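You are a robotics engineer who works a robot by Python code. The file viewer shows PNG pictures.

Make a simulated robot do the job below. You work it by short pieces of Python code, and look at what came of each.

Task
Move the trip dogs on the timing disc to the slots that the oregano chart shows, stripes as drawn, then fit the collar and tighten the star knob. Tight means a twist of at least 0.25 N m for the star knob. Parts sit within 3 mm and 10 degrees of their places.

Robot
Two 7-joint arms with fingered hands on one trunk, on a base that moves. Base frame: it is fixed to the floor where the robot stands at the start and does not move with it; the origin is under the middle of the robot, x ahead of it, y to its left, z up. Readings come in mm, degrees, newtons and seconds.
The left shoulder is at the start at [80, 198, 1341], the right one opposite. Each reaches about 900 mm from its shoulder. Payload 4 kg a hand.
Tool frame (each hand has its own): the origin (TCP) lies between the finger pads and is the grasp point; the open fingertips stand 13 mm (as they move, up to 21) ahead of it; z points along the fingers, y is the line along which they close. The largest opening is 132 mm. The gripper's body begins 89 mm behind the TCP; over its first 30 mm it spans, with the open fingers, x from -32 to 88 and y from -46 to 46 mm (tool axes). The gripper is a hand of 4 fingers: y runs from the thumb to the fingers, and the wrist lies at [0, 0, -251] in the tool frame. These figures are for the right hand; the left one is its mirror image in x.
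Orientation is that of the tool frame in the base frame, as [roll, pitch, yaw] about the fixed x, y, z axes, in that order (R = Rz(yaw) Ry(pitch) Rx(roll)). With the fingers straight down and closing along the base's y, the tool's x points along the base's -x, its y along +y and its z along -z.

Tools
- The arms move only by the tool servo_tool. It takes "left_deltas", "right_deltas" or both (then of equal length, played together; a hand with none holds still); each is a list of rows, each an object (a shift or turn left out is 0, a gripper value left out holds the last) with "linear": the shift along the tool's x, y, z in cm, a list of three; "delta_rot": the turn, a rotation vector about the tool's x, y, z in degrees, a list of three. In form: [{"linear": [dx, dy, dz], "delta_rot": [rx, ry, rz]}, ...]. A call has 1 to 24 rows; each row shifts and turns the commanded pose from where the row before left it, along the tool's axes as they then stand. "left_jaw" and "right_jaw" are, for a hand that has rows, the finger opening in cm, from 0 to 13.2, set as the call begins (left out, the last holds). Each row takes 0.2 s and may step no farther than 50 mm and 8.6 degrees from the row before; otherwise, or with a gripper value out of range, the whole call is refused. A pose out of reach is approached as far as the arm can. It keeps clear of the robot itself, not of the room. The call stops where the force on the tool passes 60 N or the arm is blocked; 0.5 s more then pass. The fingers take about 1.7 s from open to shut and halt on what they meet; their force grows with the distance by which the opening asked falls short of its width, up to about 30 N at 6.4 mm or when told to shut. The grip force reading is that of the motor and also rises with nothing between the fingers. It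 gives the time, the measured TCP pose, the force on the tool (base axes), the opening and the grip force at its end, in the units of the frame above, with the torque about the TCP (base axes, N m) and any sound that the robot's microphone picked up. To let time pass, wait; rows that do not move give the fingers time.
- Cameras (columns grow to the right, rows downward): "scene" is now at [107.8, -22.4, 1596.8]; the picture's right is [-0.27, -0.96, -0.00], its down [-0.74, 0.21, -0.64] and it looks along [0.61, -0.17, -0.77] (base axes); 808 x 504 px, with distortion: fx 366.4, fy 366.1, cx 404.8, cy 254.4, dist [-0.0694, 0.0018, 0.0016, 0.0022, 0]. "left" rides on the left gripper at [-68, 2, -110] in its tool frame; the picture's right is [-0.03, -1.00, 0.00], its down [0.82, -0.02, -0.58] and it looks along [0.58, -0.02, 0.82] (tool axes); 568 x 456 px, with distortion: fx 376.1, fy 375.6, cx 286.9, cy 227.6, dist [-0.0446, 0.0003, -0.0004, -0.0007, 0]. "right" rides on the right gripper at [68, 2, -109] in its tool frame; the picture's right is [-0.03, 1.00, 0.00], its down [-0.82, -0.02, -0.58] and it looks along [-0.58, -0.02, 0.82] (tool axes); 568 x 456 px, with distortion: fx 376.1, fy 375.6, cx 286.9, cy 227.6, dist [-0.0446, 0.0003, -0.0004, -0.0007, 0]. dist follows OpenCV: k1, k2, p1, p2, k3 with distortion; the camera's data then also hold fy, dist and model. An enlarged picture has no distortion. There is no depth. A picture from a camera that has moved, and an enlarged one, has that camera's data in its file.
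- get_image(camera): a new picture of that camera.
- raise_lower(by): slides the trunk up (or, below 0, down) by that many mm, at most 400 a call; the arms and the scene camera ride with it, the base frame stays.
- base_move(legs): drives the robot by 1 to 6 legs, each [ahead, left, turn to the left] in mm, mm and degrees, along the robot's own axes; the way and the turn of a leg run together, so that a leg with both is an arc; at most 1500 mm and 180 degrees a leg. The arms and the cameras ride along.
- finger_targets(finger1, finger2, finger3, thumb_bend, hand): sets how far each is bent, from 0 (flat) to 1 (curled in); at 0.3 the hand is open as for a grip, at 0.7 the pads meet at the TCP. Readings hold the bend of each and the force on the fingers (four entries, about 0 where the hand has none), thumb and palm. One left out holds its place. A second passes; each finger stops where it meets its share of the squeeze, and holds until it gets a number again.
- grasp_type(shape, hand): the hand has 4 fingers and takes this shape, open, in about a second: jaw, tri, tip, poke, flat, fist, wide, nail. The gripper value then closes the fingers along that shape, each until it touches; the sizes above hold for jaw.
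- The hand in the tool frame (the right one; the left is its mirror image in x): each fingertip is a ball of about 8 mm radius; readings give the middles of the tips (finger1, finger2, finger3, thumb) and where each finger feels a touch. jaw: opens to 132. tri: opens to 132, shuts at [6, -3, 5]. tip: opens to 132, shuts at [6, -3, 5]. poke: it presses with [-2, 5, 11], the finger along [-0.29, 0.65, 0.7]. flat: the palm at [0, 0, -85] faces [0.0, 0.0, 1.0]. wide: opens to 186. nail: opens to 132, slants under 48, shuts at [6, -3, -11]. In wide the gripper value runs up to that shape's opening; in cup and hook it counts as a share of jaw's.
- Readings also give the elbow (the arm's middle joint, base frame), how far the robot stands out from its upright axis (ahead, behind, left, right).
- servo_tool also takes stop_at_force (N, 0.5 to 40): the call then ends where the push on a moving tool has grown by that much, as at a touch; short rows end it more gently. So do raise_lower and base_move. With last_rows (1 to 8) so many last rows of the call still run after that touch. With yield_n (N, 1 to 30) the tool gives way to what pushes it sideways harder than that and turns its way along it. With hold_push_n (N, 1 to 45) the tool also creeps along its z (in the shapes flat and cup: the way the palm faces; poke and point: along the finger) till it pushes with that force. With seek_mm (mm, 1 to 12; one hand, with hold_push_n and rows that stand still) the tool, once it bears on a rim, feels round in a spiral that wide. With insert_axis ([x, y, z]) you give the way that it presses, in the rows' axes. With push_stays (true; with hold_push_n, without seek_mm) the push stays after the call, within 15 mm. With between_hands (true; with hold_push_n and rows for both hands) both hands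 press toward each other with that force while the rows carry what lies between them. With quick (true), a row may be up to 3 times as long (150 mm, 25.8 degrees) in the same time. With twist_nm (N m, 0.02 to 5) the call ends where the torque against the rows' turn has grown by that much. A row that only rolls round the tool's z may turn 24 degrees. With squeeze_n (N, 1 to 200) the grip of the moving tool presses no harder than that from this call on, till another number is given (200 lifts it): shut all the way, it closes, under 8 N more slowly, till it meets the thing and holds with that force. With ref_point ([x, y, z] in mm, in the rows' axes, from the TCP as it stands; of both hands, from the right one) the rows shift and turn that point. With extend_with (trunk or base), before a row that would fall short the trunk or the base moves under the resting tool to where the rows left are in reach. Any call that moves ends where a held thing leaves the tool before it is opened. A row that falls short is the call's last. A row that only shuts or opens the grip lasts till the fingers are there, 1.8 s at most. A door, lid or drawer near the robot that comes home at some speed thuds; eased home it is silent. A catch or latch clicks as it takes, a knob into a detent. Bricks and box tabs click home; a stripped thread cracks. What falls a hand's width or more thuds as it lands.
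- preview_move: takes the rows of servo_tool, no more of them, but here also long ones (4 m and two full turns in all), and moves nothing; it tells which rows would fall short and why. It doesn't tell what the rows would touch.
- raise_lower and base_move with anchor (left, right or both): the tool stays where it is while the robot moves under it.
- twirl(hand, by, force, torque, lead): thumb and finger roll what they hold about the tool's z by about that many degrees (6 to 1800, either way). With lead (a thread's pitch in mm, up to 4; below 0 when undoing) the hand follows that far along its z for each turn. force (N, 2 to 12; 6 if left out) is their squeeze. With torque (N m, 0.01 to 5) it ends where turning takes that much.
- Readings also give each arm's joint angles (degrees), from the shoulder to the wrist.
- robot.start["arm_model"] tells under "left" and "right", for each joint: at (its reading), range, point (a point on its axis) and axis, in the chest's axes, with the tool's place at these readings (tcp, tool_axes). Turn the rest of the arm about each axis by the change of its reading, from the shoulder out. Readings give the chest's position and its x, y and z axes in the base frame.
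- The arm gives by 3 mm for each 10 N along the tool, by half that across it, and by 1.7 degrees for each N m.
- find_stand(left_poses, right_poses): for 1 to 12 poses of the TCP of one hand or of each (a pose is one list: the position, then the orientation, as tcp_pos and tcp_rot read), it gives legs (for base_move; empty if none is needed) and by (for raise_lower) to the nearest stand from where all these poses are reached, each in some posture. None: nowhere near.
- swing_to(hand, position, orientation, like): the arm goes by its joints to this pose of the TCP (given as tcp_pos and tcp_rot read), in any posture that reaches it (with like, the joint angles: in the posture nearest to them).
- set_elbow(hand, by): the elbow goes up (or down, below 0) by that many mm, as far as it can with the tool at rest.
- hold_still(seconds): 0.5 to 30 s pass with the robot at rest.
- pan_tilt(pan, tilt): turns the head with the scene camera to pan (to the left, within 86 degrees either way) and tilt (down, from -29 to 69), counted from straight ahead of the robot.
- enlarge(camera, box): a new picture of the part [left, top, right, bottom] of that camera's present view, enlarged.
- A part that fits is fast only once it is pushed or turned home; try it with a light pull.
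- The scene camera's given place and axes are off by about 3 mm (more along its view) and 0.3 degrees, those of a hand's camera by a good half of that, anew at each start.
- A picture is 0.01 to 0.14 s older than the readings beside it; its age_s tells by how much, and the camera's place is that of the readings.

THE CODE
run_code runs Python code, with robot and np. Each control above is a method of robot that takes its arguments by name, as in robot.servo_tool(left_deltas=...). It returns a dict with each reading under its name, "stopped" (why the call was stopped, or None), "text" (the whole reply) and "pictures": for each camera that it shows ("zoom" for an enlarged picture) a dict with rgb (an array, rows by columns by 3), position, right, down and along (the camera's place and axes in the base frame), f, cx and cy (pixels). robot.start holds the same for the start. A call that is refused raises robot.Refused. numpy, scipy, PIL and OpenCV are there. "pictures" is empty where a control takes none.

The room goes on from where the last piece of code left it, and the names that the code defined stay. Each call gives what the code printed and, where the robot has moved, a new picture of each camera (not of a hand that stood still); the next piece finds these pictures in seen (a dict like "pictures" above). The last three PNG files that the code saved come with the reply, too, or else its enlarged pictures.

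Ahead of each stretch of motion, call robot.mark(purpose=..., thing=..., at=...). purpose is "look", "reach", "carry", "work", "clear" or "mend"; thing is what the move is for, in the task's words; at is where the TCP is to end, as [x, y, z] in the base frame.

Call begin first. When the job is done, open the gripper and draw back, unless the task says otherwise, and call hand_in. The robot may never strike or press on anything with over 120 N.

Request:
begin()

```text
The code runs in /workdir/runs/start0.
t: 0.0
left_tcp_pos: [635.7, -8.9, 1088.6]
left_tcp_rot: [179.9, 0.0, -180.0]
left_force: [0.2, -0.5, 0.1]
left_ft_torque: [0.01, -0.03, -0.01]
left_width: 131.6
left_grasp_force: 0.1
left_shape: jaw
left_bend: [0.3, 0.3, 0.3, 0.3]
left_finger forces: [0.0, 0.0, 0.0, 0.1, 0.0, 0.1]
left_fingertips: [[-18.0, 73.4, 5.2], [17.7, 74.6, 5.0], [17.7, -74.4, 5.8], [-18.2, -73.6, 5.3]]
left_joint angles: [-20.3, 51.5, 24.2, 42.3, 106.2, 163.4, -143.5]
left_elbow: [363.2, 90.4, 1227.2]
right_tcp_pos: [368.3, -382.3, 987.2]
right_tcp_rot: [179.9, -0.1, 179.9]
right_force: [-0.7, 1.0, -0.3]
right_ft_torque: [-0.03, 0.05, 0.04]
right_width: 132.0
right_grasp_force: 0.1
right_shape: jaw
right_bend: [0.3, 0.3, 0.3, 0.3]
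right_finger forces: [0.0, 0.1, 0.0, 0.0, 0.0, 0.0]
right_fingertips: [[19.1, 74.4, 5.1], [-18.4, 74.2, 5.0], [-17.8, -74.4, 5.0], [17.6, -74.0, 5.3]]
right_joint angles: [32.9, -38.0, 89.6, 65.5, 109.5, 160.0, -13.4]
right_elbow: [120.2, -225.6, 1132.8]
trunk travel left (down, up): [-750.0, 90.0]
robot x, y, heading: [-0.9, 1.1, -0.2]
stands out: [731.0, 275.0, 284.0, 465.0]
chest position: [3.9, -0.9, 1340.8]
chest axes: [[1.0, 0.0, -0.0025], [0.0, 1.0, 0.001], [0.0025, -0.001, 1.0]]
head pan, tilt: [-15.7, 50.4]
at 0 s; pictures: scene, right, left
```

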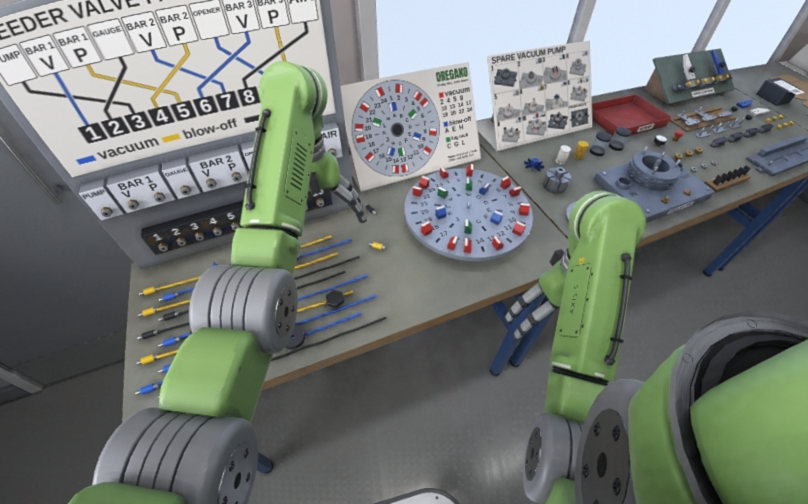

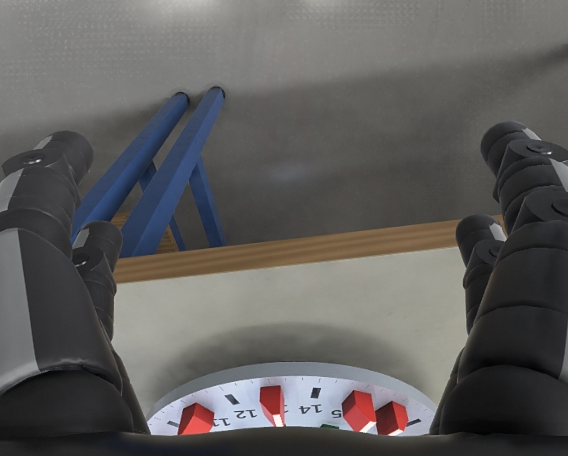

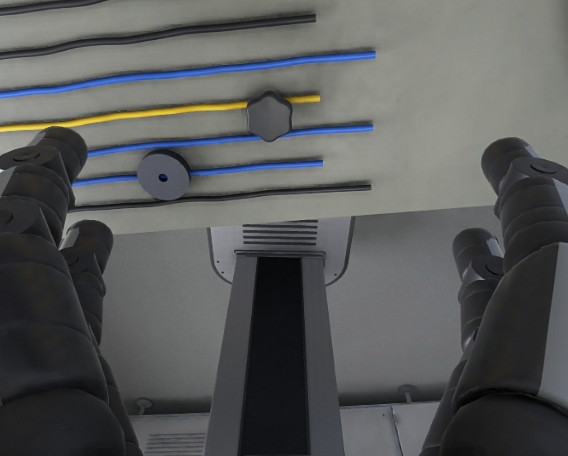

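```python
import numpy as np, cv2
from PIL import Image
print(robot.start.keys())
for k,v in robot.start['pictures'].items():
    print(k, {a:(b if a!='rgb' else b.shape) for a,b in v.items()})
print(robot.start['arm_model'])
r1=robot.enlarge(camera='scene',box=[340,55,490,195])
r2=robot.enlarge(camera='scene',box=[395,155,545,275])
r3=robot.enlarge(camera='scene',box=[260,260,400,370])
for r in (r1,r2,r3):
    print(r['text']); print({a:(b if a!='rgb' else b.shape) for a,b in r['pictures']['zoom'].items()})
```

```text
dict_keys(['stopped', 'text', 't', 'left_tcp_pos', 'left_tcp_rot', 'left_force', 'left_ft_torque', 'left_width', 'left_grasp_force', 'left_shape', 'left_bend', 'left_finger forces', 'left_fingertips', 'left_joint angles', 'left_elbow', 'right_tcp_pos', 'right_tcp_rot', 'right_force', 'right_ft_torque', 'right_width', 'right_grasp_force', 'right_shape', 'right_bend', 'right_finger forces', 'right_fingertips', 'right_joint angles', 'right_elbow', 'trunk travel left (down, up)', 'robot x, y, heading', 'stands out', 'chest position', 'chest axes', 'head pan, tilt', 'pictures', 'arm_model'])
scene {'position': array([ 107.8,  -22.4, 1596.8]), 'right': array([-2.699e-01, -9.629e-01, -3.000e-04]), 'down': array([-0.743 ,  0.2085, -0.636 ]), 'along': array([ 0.6124, -0.1714, -0.7717]), 'f': 366.4, 'cx': 404.8, 'cy': 254.4, 'fy': 366.1, 'dist': array([-0.0694,  0.0018,  0.0016,  0.0022,  0.    ]), 'model': 'radial', 'age_s': 0.019, 'rgb': (504, 808, 3)}
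right {'position': array([ 299.5, -380.2, 1095.8]), 'right': array([0.0253, 0.9997, 0.0033]), 'down': array([ 0.8162, -0.0225,  0.5774]), 'along': array([ 0.5773, -0.0118, -0.8165]), 'f': 376.1, 'cx': 286.9, 'cy': 227.6, 'fy': 375.6, 'dist': array([-0.0446,  0.0003, -0.0004, -0.0007,  0.    ]), 'model': 'radial', 'age_s': 0.014, 'rgb': (456, 568, 3)}
left {'position': array([ 705.1,   -5. , 1197.6]), 'right': array([ 0.0258, -0.9997, -0.0025]), 'down': array([-0.8147, -0.0225,  0.5794]), 'along': array([-0.5793, -0.0129, -0.8151]), 'f': 376.1, 'cx': 286.9, 'cy': 227.6, 'fy': 375.6, 'dist': array([-0.0446,  0.0003, -0.0004, -0.0007,  0.    ]), 'model': 'radial', 'age_s': 0.036, 'rgb': (456, 568, 3)}
{'left': {'at': [-20.28, 51.52, 24.19, 42.31, 106.2, 163.43, -143.5], 'range': [[-107.0, 107.0], [-66.0, 124.0], [-26.0, 95.0], [2.0, 147.0], [-164.0, 164.0], [-164.0, 164.0], [-172.0, 172.0]], 'point': [[76.4, 199.0, 100.2], [76.7, 198.9, 0.1], [200.3, 153.2, -104.0], [361.3, 93.7, -110.1], [458.0, 58.0, -95.8], [629.5, -5.4, 2.2], [629.8, -5.4, -67.8]], 'axis': [[-0.0025, 0.001, 1.0], [-0.3466, -0.938, 0.0001], [-0.3466, -0.938, 0.0001], [-0.3466, -0.938, 0.0001], [-0.8269, 0.3055, -0.4722], [-0.6981, 0.5156, 0.4968], [-0.004, 0.0012, 1.0]], 'slides': [False, False, False, False, False, False, False], 'tcp': [630.5, -5.6, -249.1], 'tool_axes': [[-1.0, -0.0001, -0.004], [-0.0001, 1.0, -0.0011], [0.004, -0.0012, -1.0]]}, 'right': {'at': [32.86, -38.01, 89.6, 65.55, 109.52, 159.98, -13.35], 'range': [[-107.0, 107.0], [-66.0, 124.0], [-26.0, 95.0], [2.0, 147.0], [-164.0, 164.0], [-164.0, 164.0], [-172.0, 172.0]], 'point': [[76.4, -196.1, 100.6], [76.7, -196.2, 0.5], [-9.9, -140.2, -132.1], [119.7, -223.8, -207.8], [206.4, -279.9, -195.0], [361.3, -379.9, -99.9], [361.6, -380.0,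 -169.9]], 'axis': [[0.0025, -0.001, -1.0], [-0.5426, -0.84, -0.0005], [-0.5426, -0.84, -0.0005], [-0.5426, -0.84, -0.0005], [0.7464, -0.4824, 0.4585], [0.8449, -0.2009, -0.4958], [0.0049, -0.0011, -1.0]], 'slides': [False, False, False, False, False, False, False], 'tcp': [362.5, -380.2, -351.2], 'tool_axes': [[-1.0, 0.0005, -0.0049], [0.0005, 1.0, -0.0011], [0.0049, -0.0011, -1.0]]}}
3.48 times; it has an f, cx and cy of its own
{'position': array([ 107.8,  -22.4, 1596.8]), 'right': array([-2.699e-01, -9.629e-01, -3.000e-04]), 'down': array([-0.743 ,  0.2085, -0.636 ]), 'along': array([ 0.6124, -0.1714, -0.7717]), 'f': 1274.0, 'cx': 368.5, 'cy': 713.6, 'age_s': 0.019, 'rgb': (507, 808, 3)}
4.16 times; it has an f, cx and cy of its own
{'position': array([ 107.8,  -22.4, 1596.8]), 'right': array([-2.699e-01, -9.629e-01, -3.000e-04]), 'down': array([-0.743 ,  0.2085, -0.636 ]), 'along': array([ 0.6124, -0.1714, -0.7717]), 'f': 1524.1, 'cx': 128.8, 'cy': 420.5, 'age_s': 0.019, 'rgb': (507, 808, 3)}
4.52 times; it has an f, cx and cy of its own
{'position': array([ 107.8,  -22.4, 1596.8]), 'right': array([-2.699e-01, -9.629e-01, -3.000e-04]), 'down': array([-0.743 ,  0.2085, -0.636 ]), 'along': array([ 0.6124, -0.1714, -0.7717]), 'f': 1654.6, 'cx': 748.6, 'cy': -25.3, 'age_s': 0.019, 'rgb': (507, 808, 3)}
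at 0 s; pictures: 002_zoom.png, 003_zoom.png, 004_zoom.png
```

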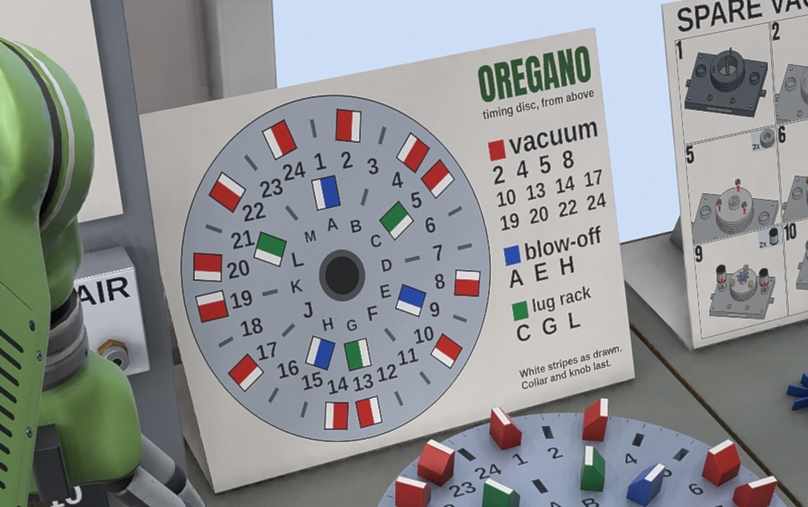

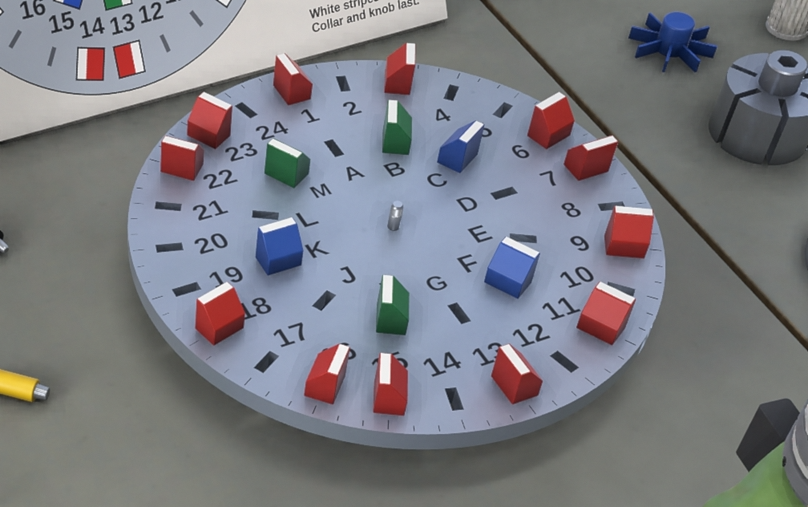

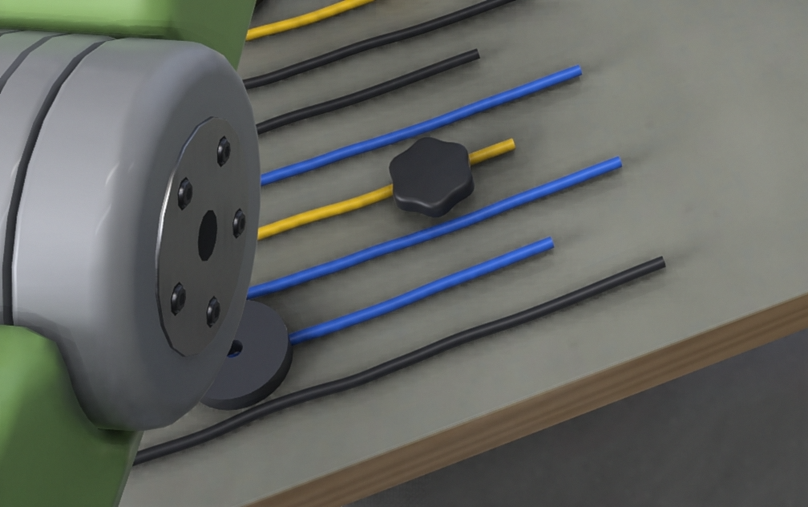

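```python
def zoom(cam,box,name=None):
    r=robot.enlarge(camera=cam,box=box); p=r['pictures']['zoom']
    if name: Image.fromarray(p['rgb']).save(name)
    return p
Zc=zoom('scene',[345,78,450,180]); print(Zc['f'])
im=Image.fromarray(Zc['rgb']); print(im.size)
Zc1=zoom('scene',[350,76,445,132]); print(Zc1['f'])
Zc2=zoom('scene',[350,122,445,180])
Image.fromarray(Zc1['rgb']).resize((1616,1014),Image.LANCZOS).save('c1.png')
Image.fromarray(Zc2['rgb']).resize((1616,1014),Image.LANCZOS).save('c2.png')
```

```text
1755.8
(808, 507)
3052.1
at 0 s; pictures: c1.png, c2.png
```

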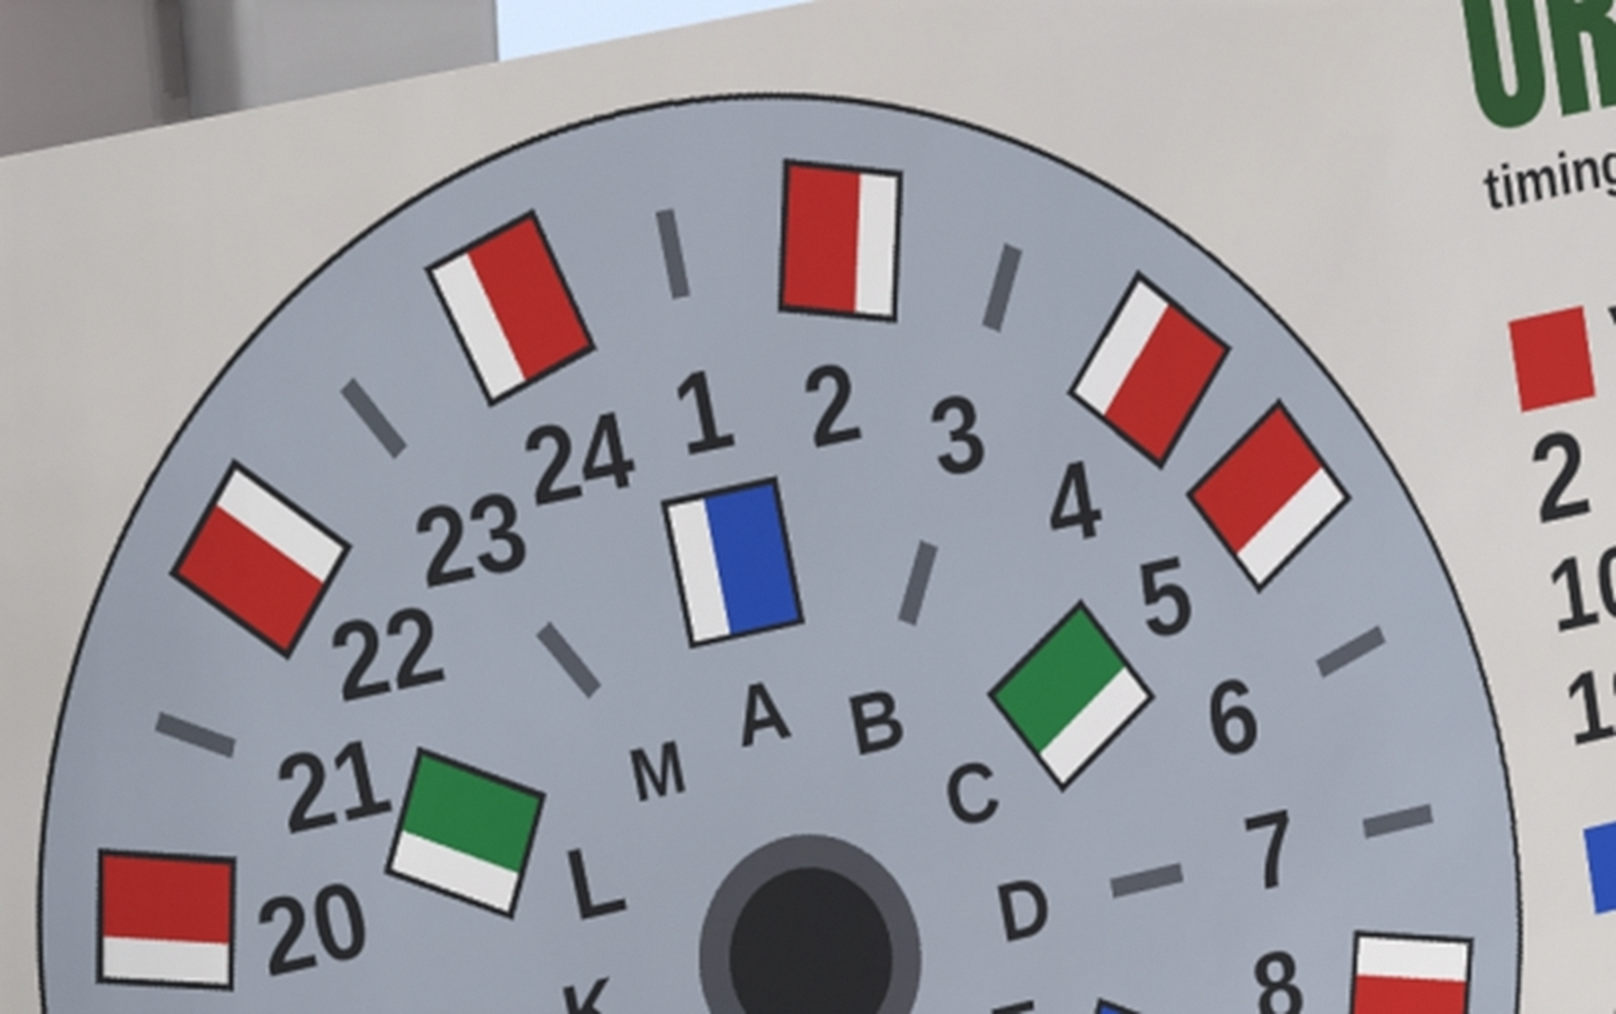

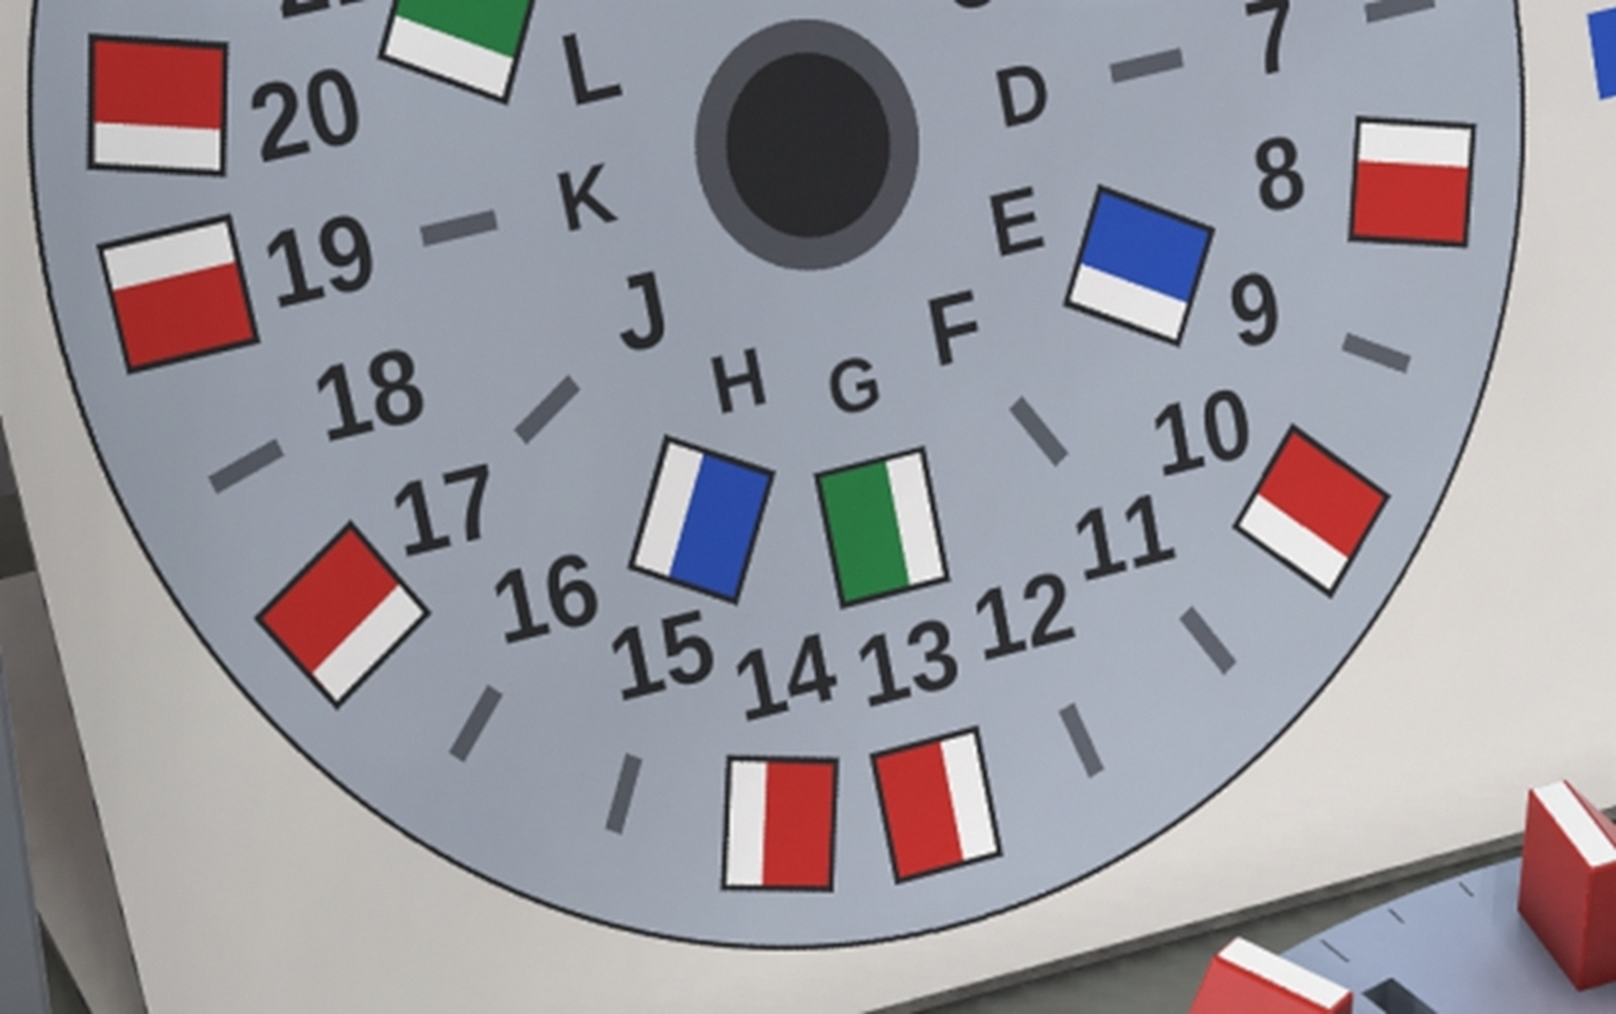

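```python
Zd=zoom('scene',[398,160,542,268]); print(Zd['f'],Zd['cx'],Zd['cy'])
Zd1=zoom('scene',[400,160,475,215]); print(Zd1['f'],Zd1['cx'],Zd1['cy'])
Zd2=zoom('scene',[462,160,537,215]); print(Zd2['f'],Zd2['cx'],Zd2['cy'])
Zd3=zoom('scene',[400,205,475,262]); print(Zd3['f'],Zd3['cx'],Zd3['cy'])
Zd4=zoom('scene',[462,205,537,262]); print(Zd4['f'],Zd4['cx'],Zd4['cy'])
Image.fromarray(np.vstack([np.hstack([Zd1['rgb'],Zd2['rgb']]),np.hstack([Zd3['rgb'],Zd4['rgb']])])).save('d.png')
Image.fromarray(Zd['rgb']).resize((1616,1014),Image.LANCZOS).save('d0.png')
```

```text
1694.6 98.5 443.5
3329.5 105.2 865.3
3300.5 -457.1 863.0
3238.4 113.8 438.9
3221.9 -434.0 439.3
at 0 s; pictures: d.png, d0.png
```

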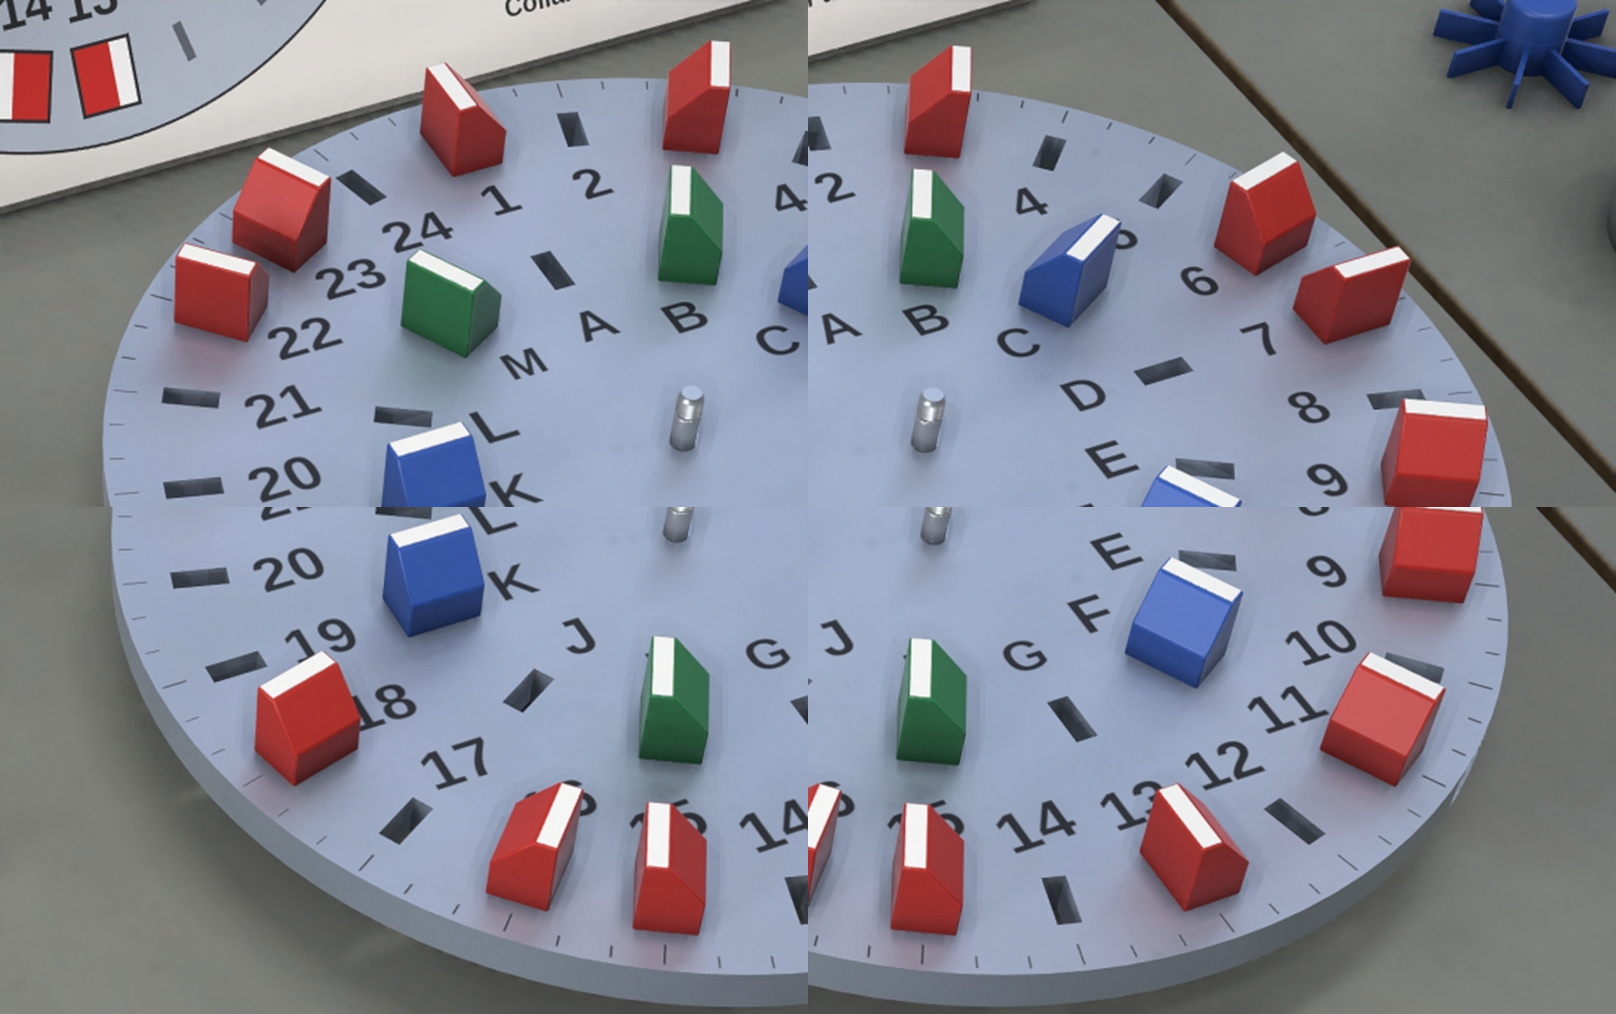

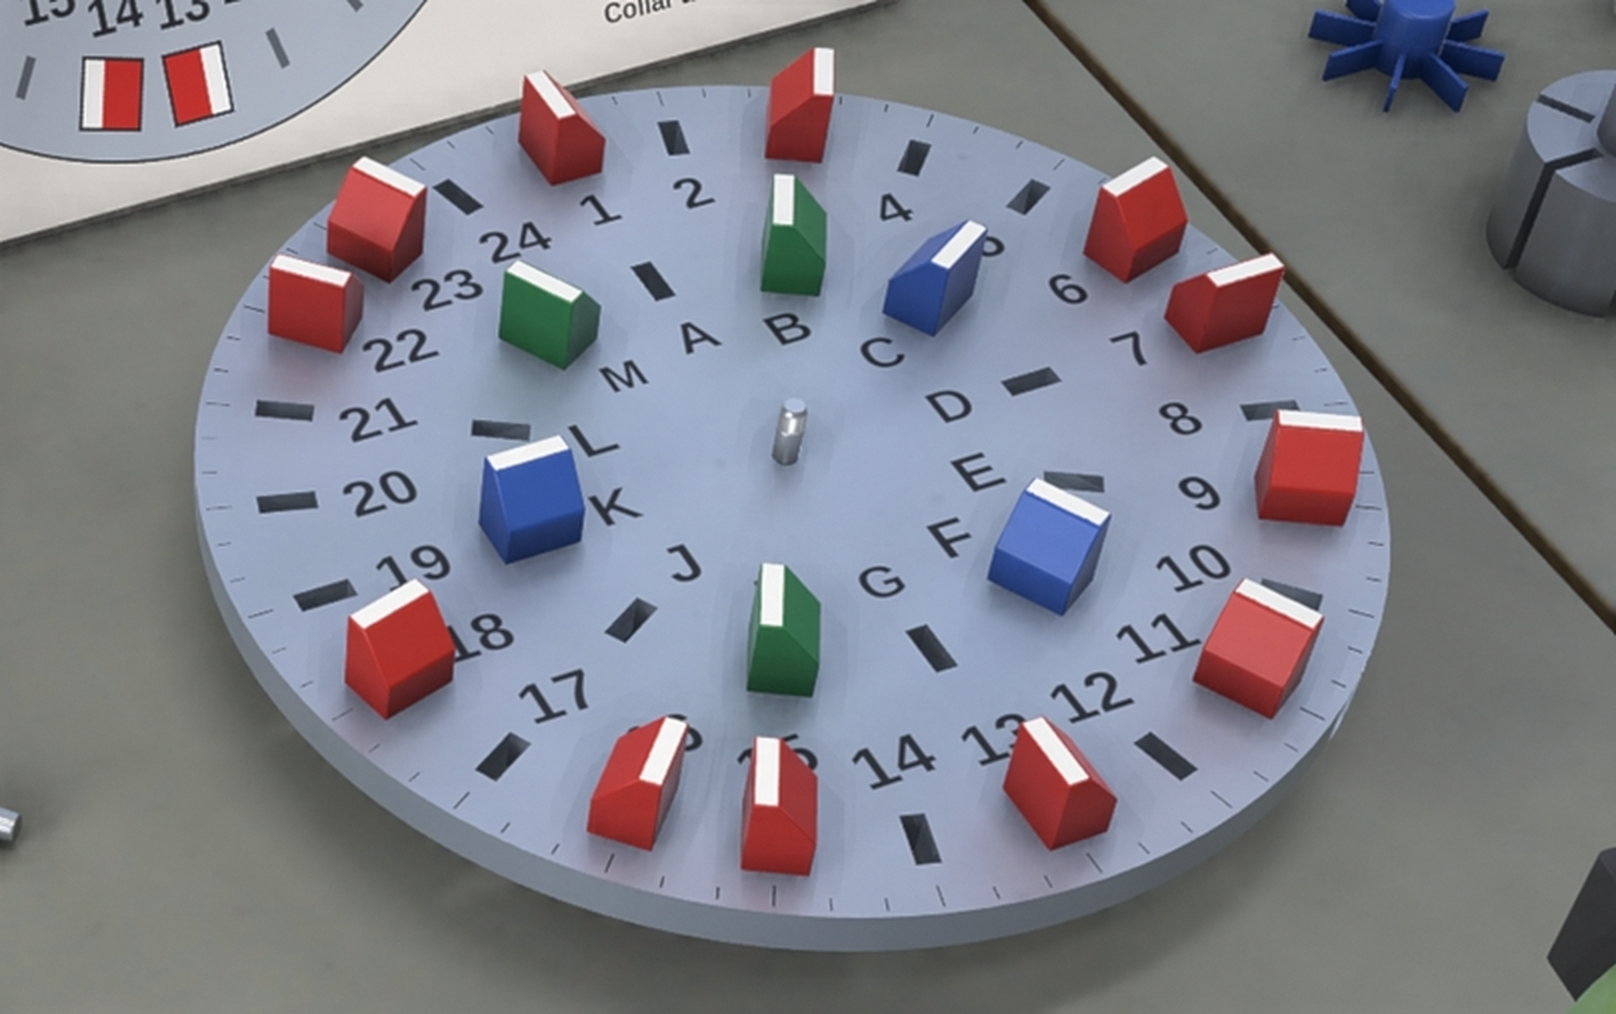

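```python
Zr=zoom('right',[140,340,440,456]); print(Zr['f'],Zr['cx'],Zr['cy'],Zr['rgb'].shape)
Zl=zoom('left',[120,70,340,220]); print(Zl['f'],Zl['cx'],Zl['cy'],Zl['rgb'].shape)
Zk=zoom('scene',[275,280,365,355]); print(Zk['f'],Zk['cx'],Zk['cy'],Zk['rgb'].shape)
def up(p,name,s=2):
    im=Image.fromarray(p['rgb']); im.resize((im.size[0]*s,im.size[1]*s),Image.LANCZOS).save(name)
up(Zr,'r.png');up(Zl,'l.png');up(Zk,'k.png')
```

```text
694.2 277.5 4.0 (453, 568, 3)
957.5 431.4 440.3 (453, 568, 3)
2428.8 973.5 -170.3 (507, 808, 3)
at 0 s; pictures: r.png, l.png, k.png
```

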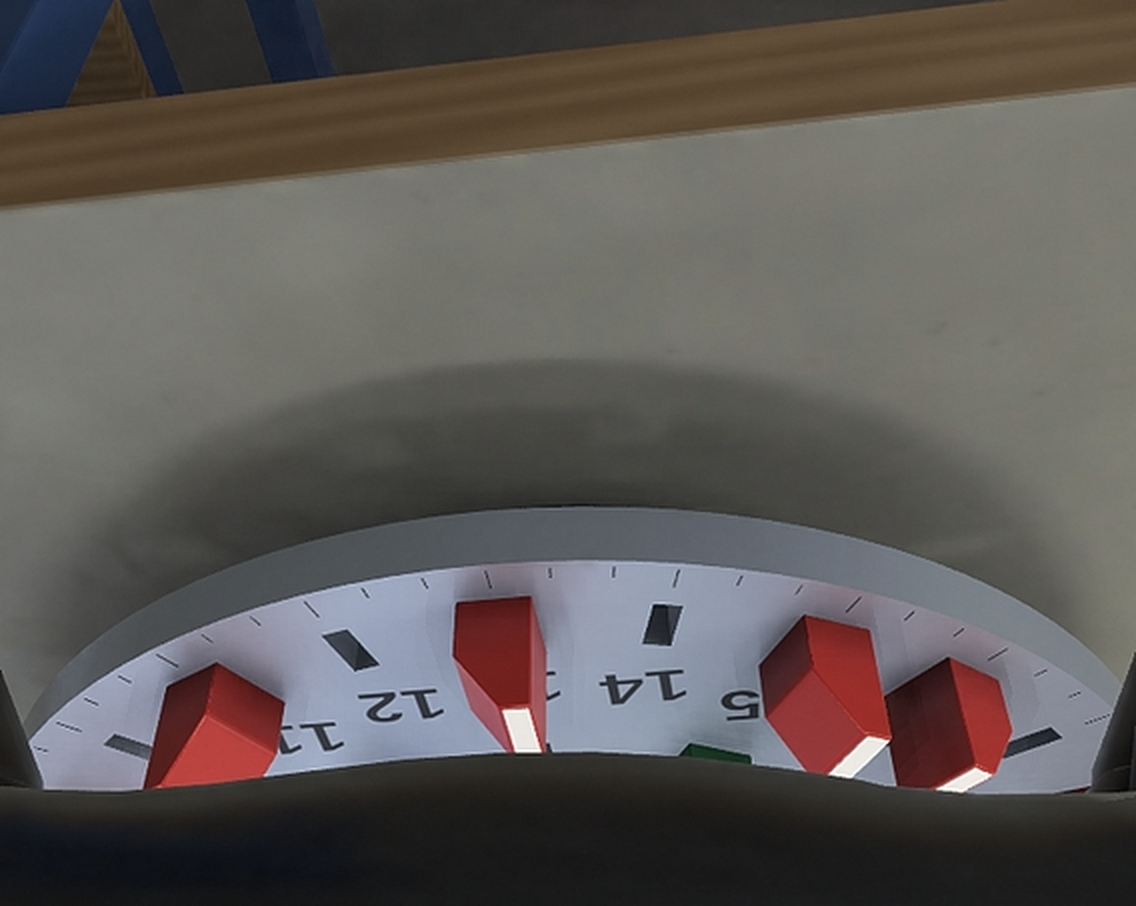

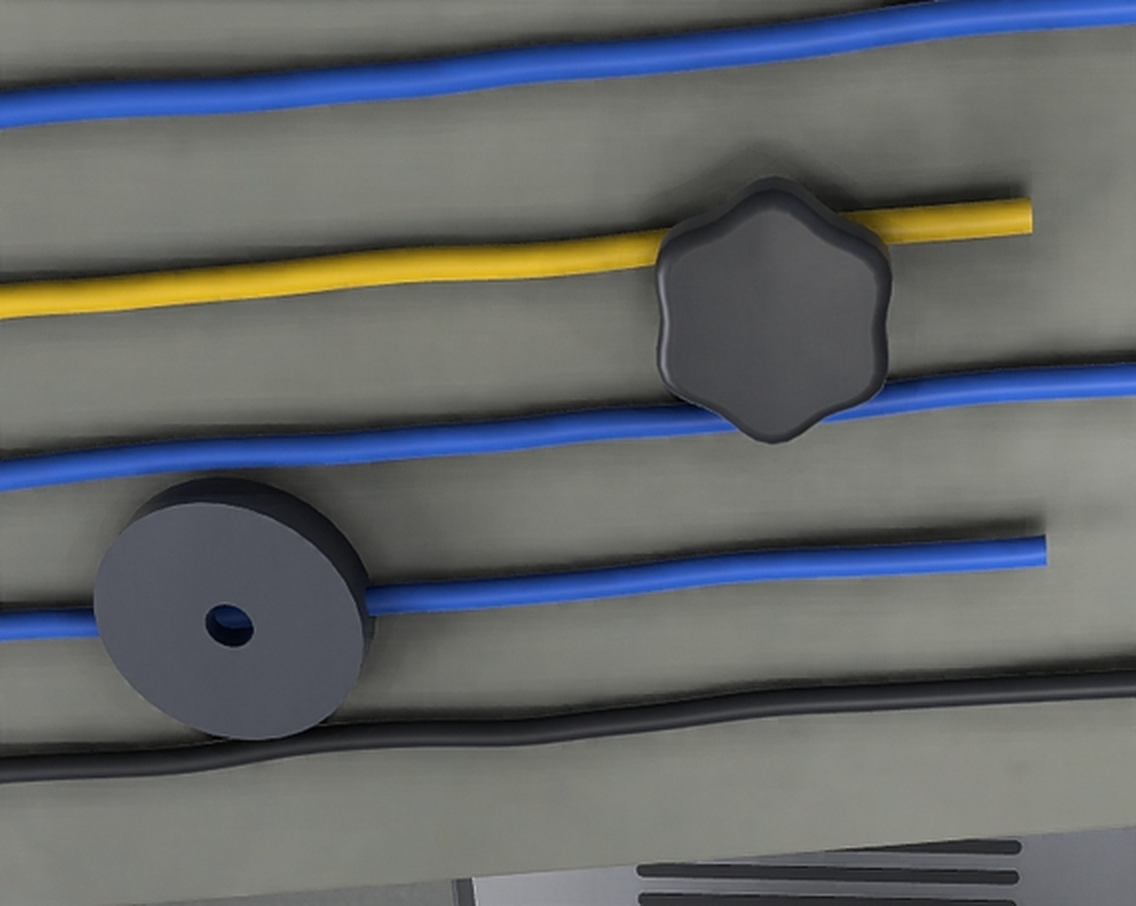

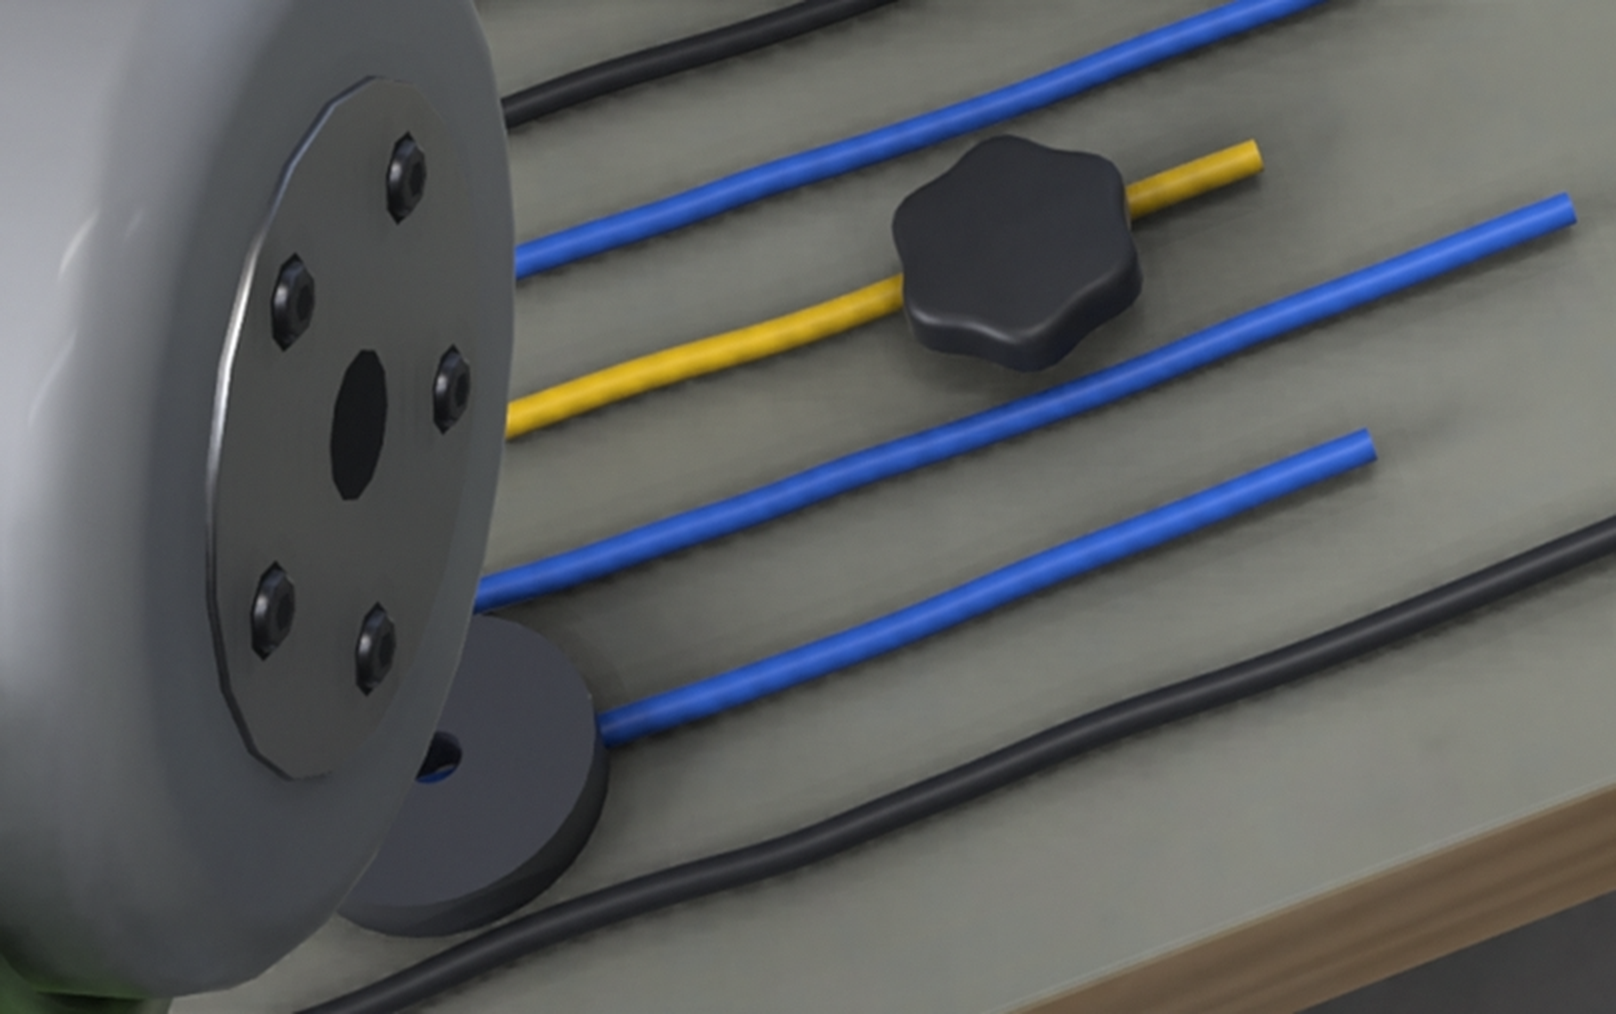

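```python
from scipy.spatial.transform import Rotation as Rot
from scipy.optimize import least_squares
np.set_printoptions(precision=2,suppress=True,linewidth=160)
def ray(p,u,v,s=1):
    if s!=1: u=(u+0.5)/s-0.5; v=(v+0.5)/s-0.5
    x=(u-p['cx'])/p['f']; y=(v-p['cy'])/p.get('fy',p['f'])
    if 'dist' in p:
        xy=cv2.undistortPoints(np.array([[[x,y]]],float),np.eye(3),np.array(p['dist'],float))[0,0]; x,y=xy
    d=x*np.array(p['right'])+y*np.array(p['down'])+np.array(p['along'])
    return np.array(p['position'],float), d/np.linalg.norm(d)
def onz(p,u,v,z,s=1):
    o,d=ray(p,u,v,s); return o+d*(z-o[2])/d[2]
def proj(p,P):
    P=np.atleast_2d(P)-p['position']
    M=np.array([p['right'],p['down'],p['along']]).T
    c=np.linalg.solve(M,P.T).T
    x=c[:,0]/c[:,2]; y=c[:,1]/c[:,2]
    if 'dist' in p:
        k1,k2,p1,p2,k3=p['dist']; r2=x*x+y*y; f=1+k1*r2+k2*r2*r2
        x,y=x*f+2*p1*x*y+p2*(r2+2*x*x), y*f+p1*(r2+2*y*y)+2*p2*x*y
    return np.stack([x*p['f']+p['cx'],y*p.get('fy',p['f'])+p['cy']],1)
def tri(*rays):
    A=np.zeros((3,3));b=np.zeros(3)
    for o,d in rays:
        M=np.eye(3)-np.outer(d,d);A+=M;b+=M@o
    P=np.linalg.solve(A,b)
    return P,[round(float(np.linalg.norm((np.eye(3)-np.outer(d,d))@(P-o))),2) for o,d in rays]
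print('slot14',tri(ray(Zd,921,839,2),ray(Zr,662,625,2)))
print('slot12',tri(ray(Zd,1165,756,2),ray(Zr,350,650,2)))
print('dog13 base corners',tri(ray(Zd,1058,848,2),ray(Zr,531,597,2)),tri(ray(Zd,1110,831,2),ray(Zr,456,603,2)))
print('dog15 base corners',tri(ray(Zd,741,870,2),ray(Zr,870,631,2)),tri(ray(Zd,809,875,2),ray(Zr,806,615,2)))
print('dog15 top',tri(ray(Zd,755,803,2),ray(Zr,889,741,2)),tri(ray(Zd,777,804,2),ray(Zr,868,737,2)))
print('yellow end',tri(ray(Zk,1259,157,2),ray(Zl,1031,216,2)))
print('blue end',tri(ray(Zk,1372,444,2),ray(Zl,1046,550,2)))
print('collar hole',tri(ray(Zk,433,756,2),ray(Zl,229,626,2)))
print('knob top',tri(ray(Zk,1012,234,2),ray(Zl,773,322,2)))
```

```text
slot14 (array([ 615.76, -363.03,  909.41]), [1.87, 1.87])
slot12 (array([ 627.45, -440.01,  907.2 ]), [1.58, 1.58])
dog13 base corners (array([ 601.09, -394.75,  911.28]), [2.73, 2.73]) (array([ 604.78, -412.26,  909.5 ]), [2.0, 2.0])
dog15 base corners (array([ 617.76, -312.81,  910.61]), [1.71, 1.71]) (array([ 610.95, -328.98,  910.66]), [2.11, 2.11])
dog15 top (array([ 618.45, -313.4 ,  936.56]), [1.76, 1.76]) (array([ 616.31, -318.48,  936.78]), [1.9, 1.9])
yellow end (array([609.31, -34.71, 866.59]), [0.45, 0.45])
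blue end (array([546.74, -42.56, 865.09]), [0.35, 0.35])
collar hole (array([528.15, 115.62, 868.5 ]), [1.93, 1.93])
knob top (array([594.95,   9.2 , 881.29]), [1.08, 1.08])
at 0 s; pictures: none, as the robot has not moved
```

```python
sl={2:(674,138),4:(914,158),5:(1028,197),12:(1165,756),14:(921,839),17:(503,757),19:(325,594),20:(287,502),21:(284,410),24:(458,197)}
si={'A':(654,281),'D':(1031,380),'G':(931,648),'J':(631,620),'L':(501,430)}
LET='ABCDEFGHJKLM'
def sang(k): return (k-1)*15 if not isinstance(k,str) else LET.index(k)*30
for z in (905,909,913):
    pts={k:onz(Zd,*v,z,2) for k,v in {**sl,**si}.items()}
    def res(x):
        o=[]
        for k,P in pts.items():
            a=np.radians(x[2]-sang(k)); r=x[4] if isinstance(k,str) else x[3]
            o+= [x[0]+r*np.cos(a)-P[0], x[1]+r*np.sin(a)-P[1]]
        return o
    s=least_squares(res,[750,-380,0,140,90]); print(z,s.x,np.abs(s.fun).max())
z=909
print('post base',onz(Zd,786,455,z,2))
for nm,pp in dict(d15=[(741,870),(809,875)],d13=[(1058,848),(1110,831),(1006,787)],d11=[(1194,679),(1272,717)],d18=[(347,682),(387,717),(450,682)],d22=[(269,332),(342,352)]).items():
    P=[onz(Zd,*q,z,2) for q in pp]; print(nm,[np.linalg.norm(P[i]-P[i+1]) for i in range(len(P)-1)])
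print('rim',[onz(Zd,*q,z,2) for q in [(195,460),(860,917),(1390,540),(720,85)]])
```

```text
905 [ 769.23 -388.11    6.93  149.47   84.52] 0.8140816499649759
909 [ 765.41 -386.      6.93  148.61   84.03] 0.8093747074646558
913 [ 761.58 -383.89    6.93  147.74   83.55] 0.8046676528364856
post base [ 765.48 -386.13  909.  ]
d15 [np.float64(17.842812857372863)]
d13 [np.float64(15.961184524611493), np.float64(29.76879448981943)]
d11 [np.float64(23.527712079387957)]
d18 [np.float64(16.855092612941473), np.float64(22.18015646851011)]
d22 [np.float64(23.748165811043627)]
rim [array([ 810.36, -218.34,  909.  ]), array([ 597.28, -339.01,  909.  ]), array([ 685.63, -539.84,  909.  ]), array([ 934.64, -431.23,  909.  ])]
at 0 s; pictures: none, as the robot has not moved
```

```python
S0=robot.start['pictures']['scene'];R0=robot.start['pictures']['right'];L0=robot.start['pictures']['left']
print('legs',onz(S0,495,374,0),onz(S0,512,365,0),onz(S0,265,470,0),onz(S0,708,274,0))
print('legs r',onz(R0,180,97,0),onz(R0,217,91,0))
print('edge',[onz(S0,*q,860) for q in [(270,381),(400,334),(540,279),(650,236),(800,181)]])
print('edge l',[onz(L0,*q,860) for q in [(120,231),(490,205)]])
for z in (150,250,350): print('base',z,onz(S0,430,490,z),onz(L0,280,283,z),onz(L0,230,283,z),onz(L0,354,240,z))
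for z in (400,600,800): print('col',z,onz(L0,236,253,z),onz(L0,325,253,z))
print('chart',onz(S0,362,193,860),onz(S0,481,161,860))
C=np.array([765.4,-386.0]);PH=6.93;RO=148.6;RI=84.0;ZD=909.
def slot(k):
    a=PH-sang(k); r=RI if isinstance(k,str) else RO
    return np.array([C[0]+r*np.cos(np.radians(a)),C[1]+r*np.sin(np.radians(a))]),a
poses=[[*slot(k)[0],z,180,0,180] for k in (1,4,7,13,19,22) for z in (920,975)]
print(robot.find_stand(right_poses=poses))
print(robot.find_stand(right_poses=poses,left_poses=[[595,9,875,180,0,180],[528,115,875,180,0,180],[765,-386,960,180,0,180]]))
Zp=zoom('scene',[330,440,530,504])
Zq=zoom('left',[180,190,400,456])
```

```text
legs [ 596.79 -578.32    0.  ] [ 614.06 -670.66    0.  ] [474.49 443.18   0.  ] [  775.91 -1990.82     0.  ]
legs r [ 604.53 -692.15    0.  ] [ 591.1  -583.21    0.  ]
edge [array([442.52, 172.71, 860.  ]), array([ 475.31, -114.03,  860.  ]), array([ 525.54, -488.31,  860.  ]), array([ 572.35, -866.03,  860.  ]), array([  644.23, -1612.3 ,   860.  ])]
edge l [array([455.3 , 176.23, 860.  ]), array([ 500.77, -226.72,  860.  ])]
base 150 [ 231.86 -144.58  150.  ] [-300.25   -1.95  150.  ] [-305.91  189.37  150.  ] [ -86.33 -258.01  150.  ]
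base 250 [ 223.28 -136.13  250.  ] [-204.28   -2.24  250.  ] [-209.4   170.82  250.  ] [ -10.79 -233.86  250.  ]
base 350 [ 214.71 -127.69  350.  ] [-108.32   -2.53  350.  ] [-112.89  152.26  350.  ] [  64.76 -209.71  350.  ]
col 400 [ 49.01 119.42 400.  ] [  55.8 -124.   400. ]
col 600 [213.52  88.22 600.  ] [218.61 -94.16 600.  ]
col 800 [378.04  57.02 800.  ] [381.42 -64.32 800.  ]
chart [ 960.7  -126.07  860.  ] [1012.84 -539.19  860.  ]
{'stopped': None, 'text': 'legs: [[300.0, -300.0, 0.0], [0.0, 0.0, 15.0]]\nby: 0.0', 'legs': [[300.0, -300.0, 0.0], [0.0, 0.0, 15.0]], 'by': 0.0, 'pictures': {}}
{'stopped': None, 'text': 'legs: [[300.0, -300.0, 0.0], [0.0, 0.0, 15.0]]\nby: 0.0', 'legs': [[300.0, -300.0, 0.0], [0.0, 0.0, 15.0]], 'by': 0.0, 'pictures': {}}
at 0 s; pictures: scene, 018_zoom.png, 019_zoom.png
```

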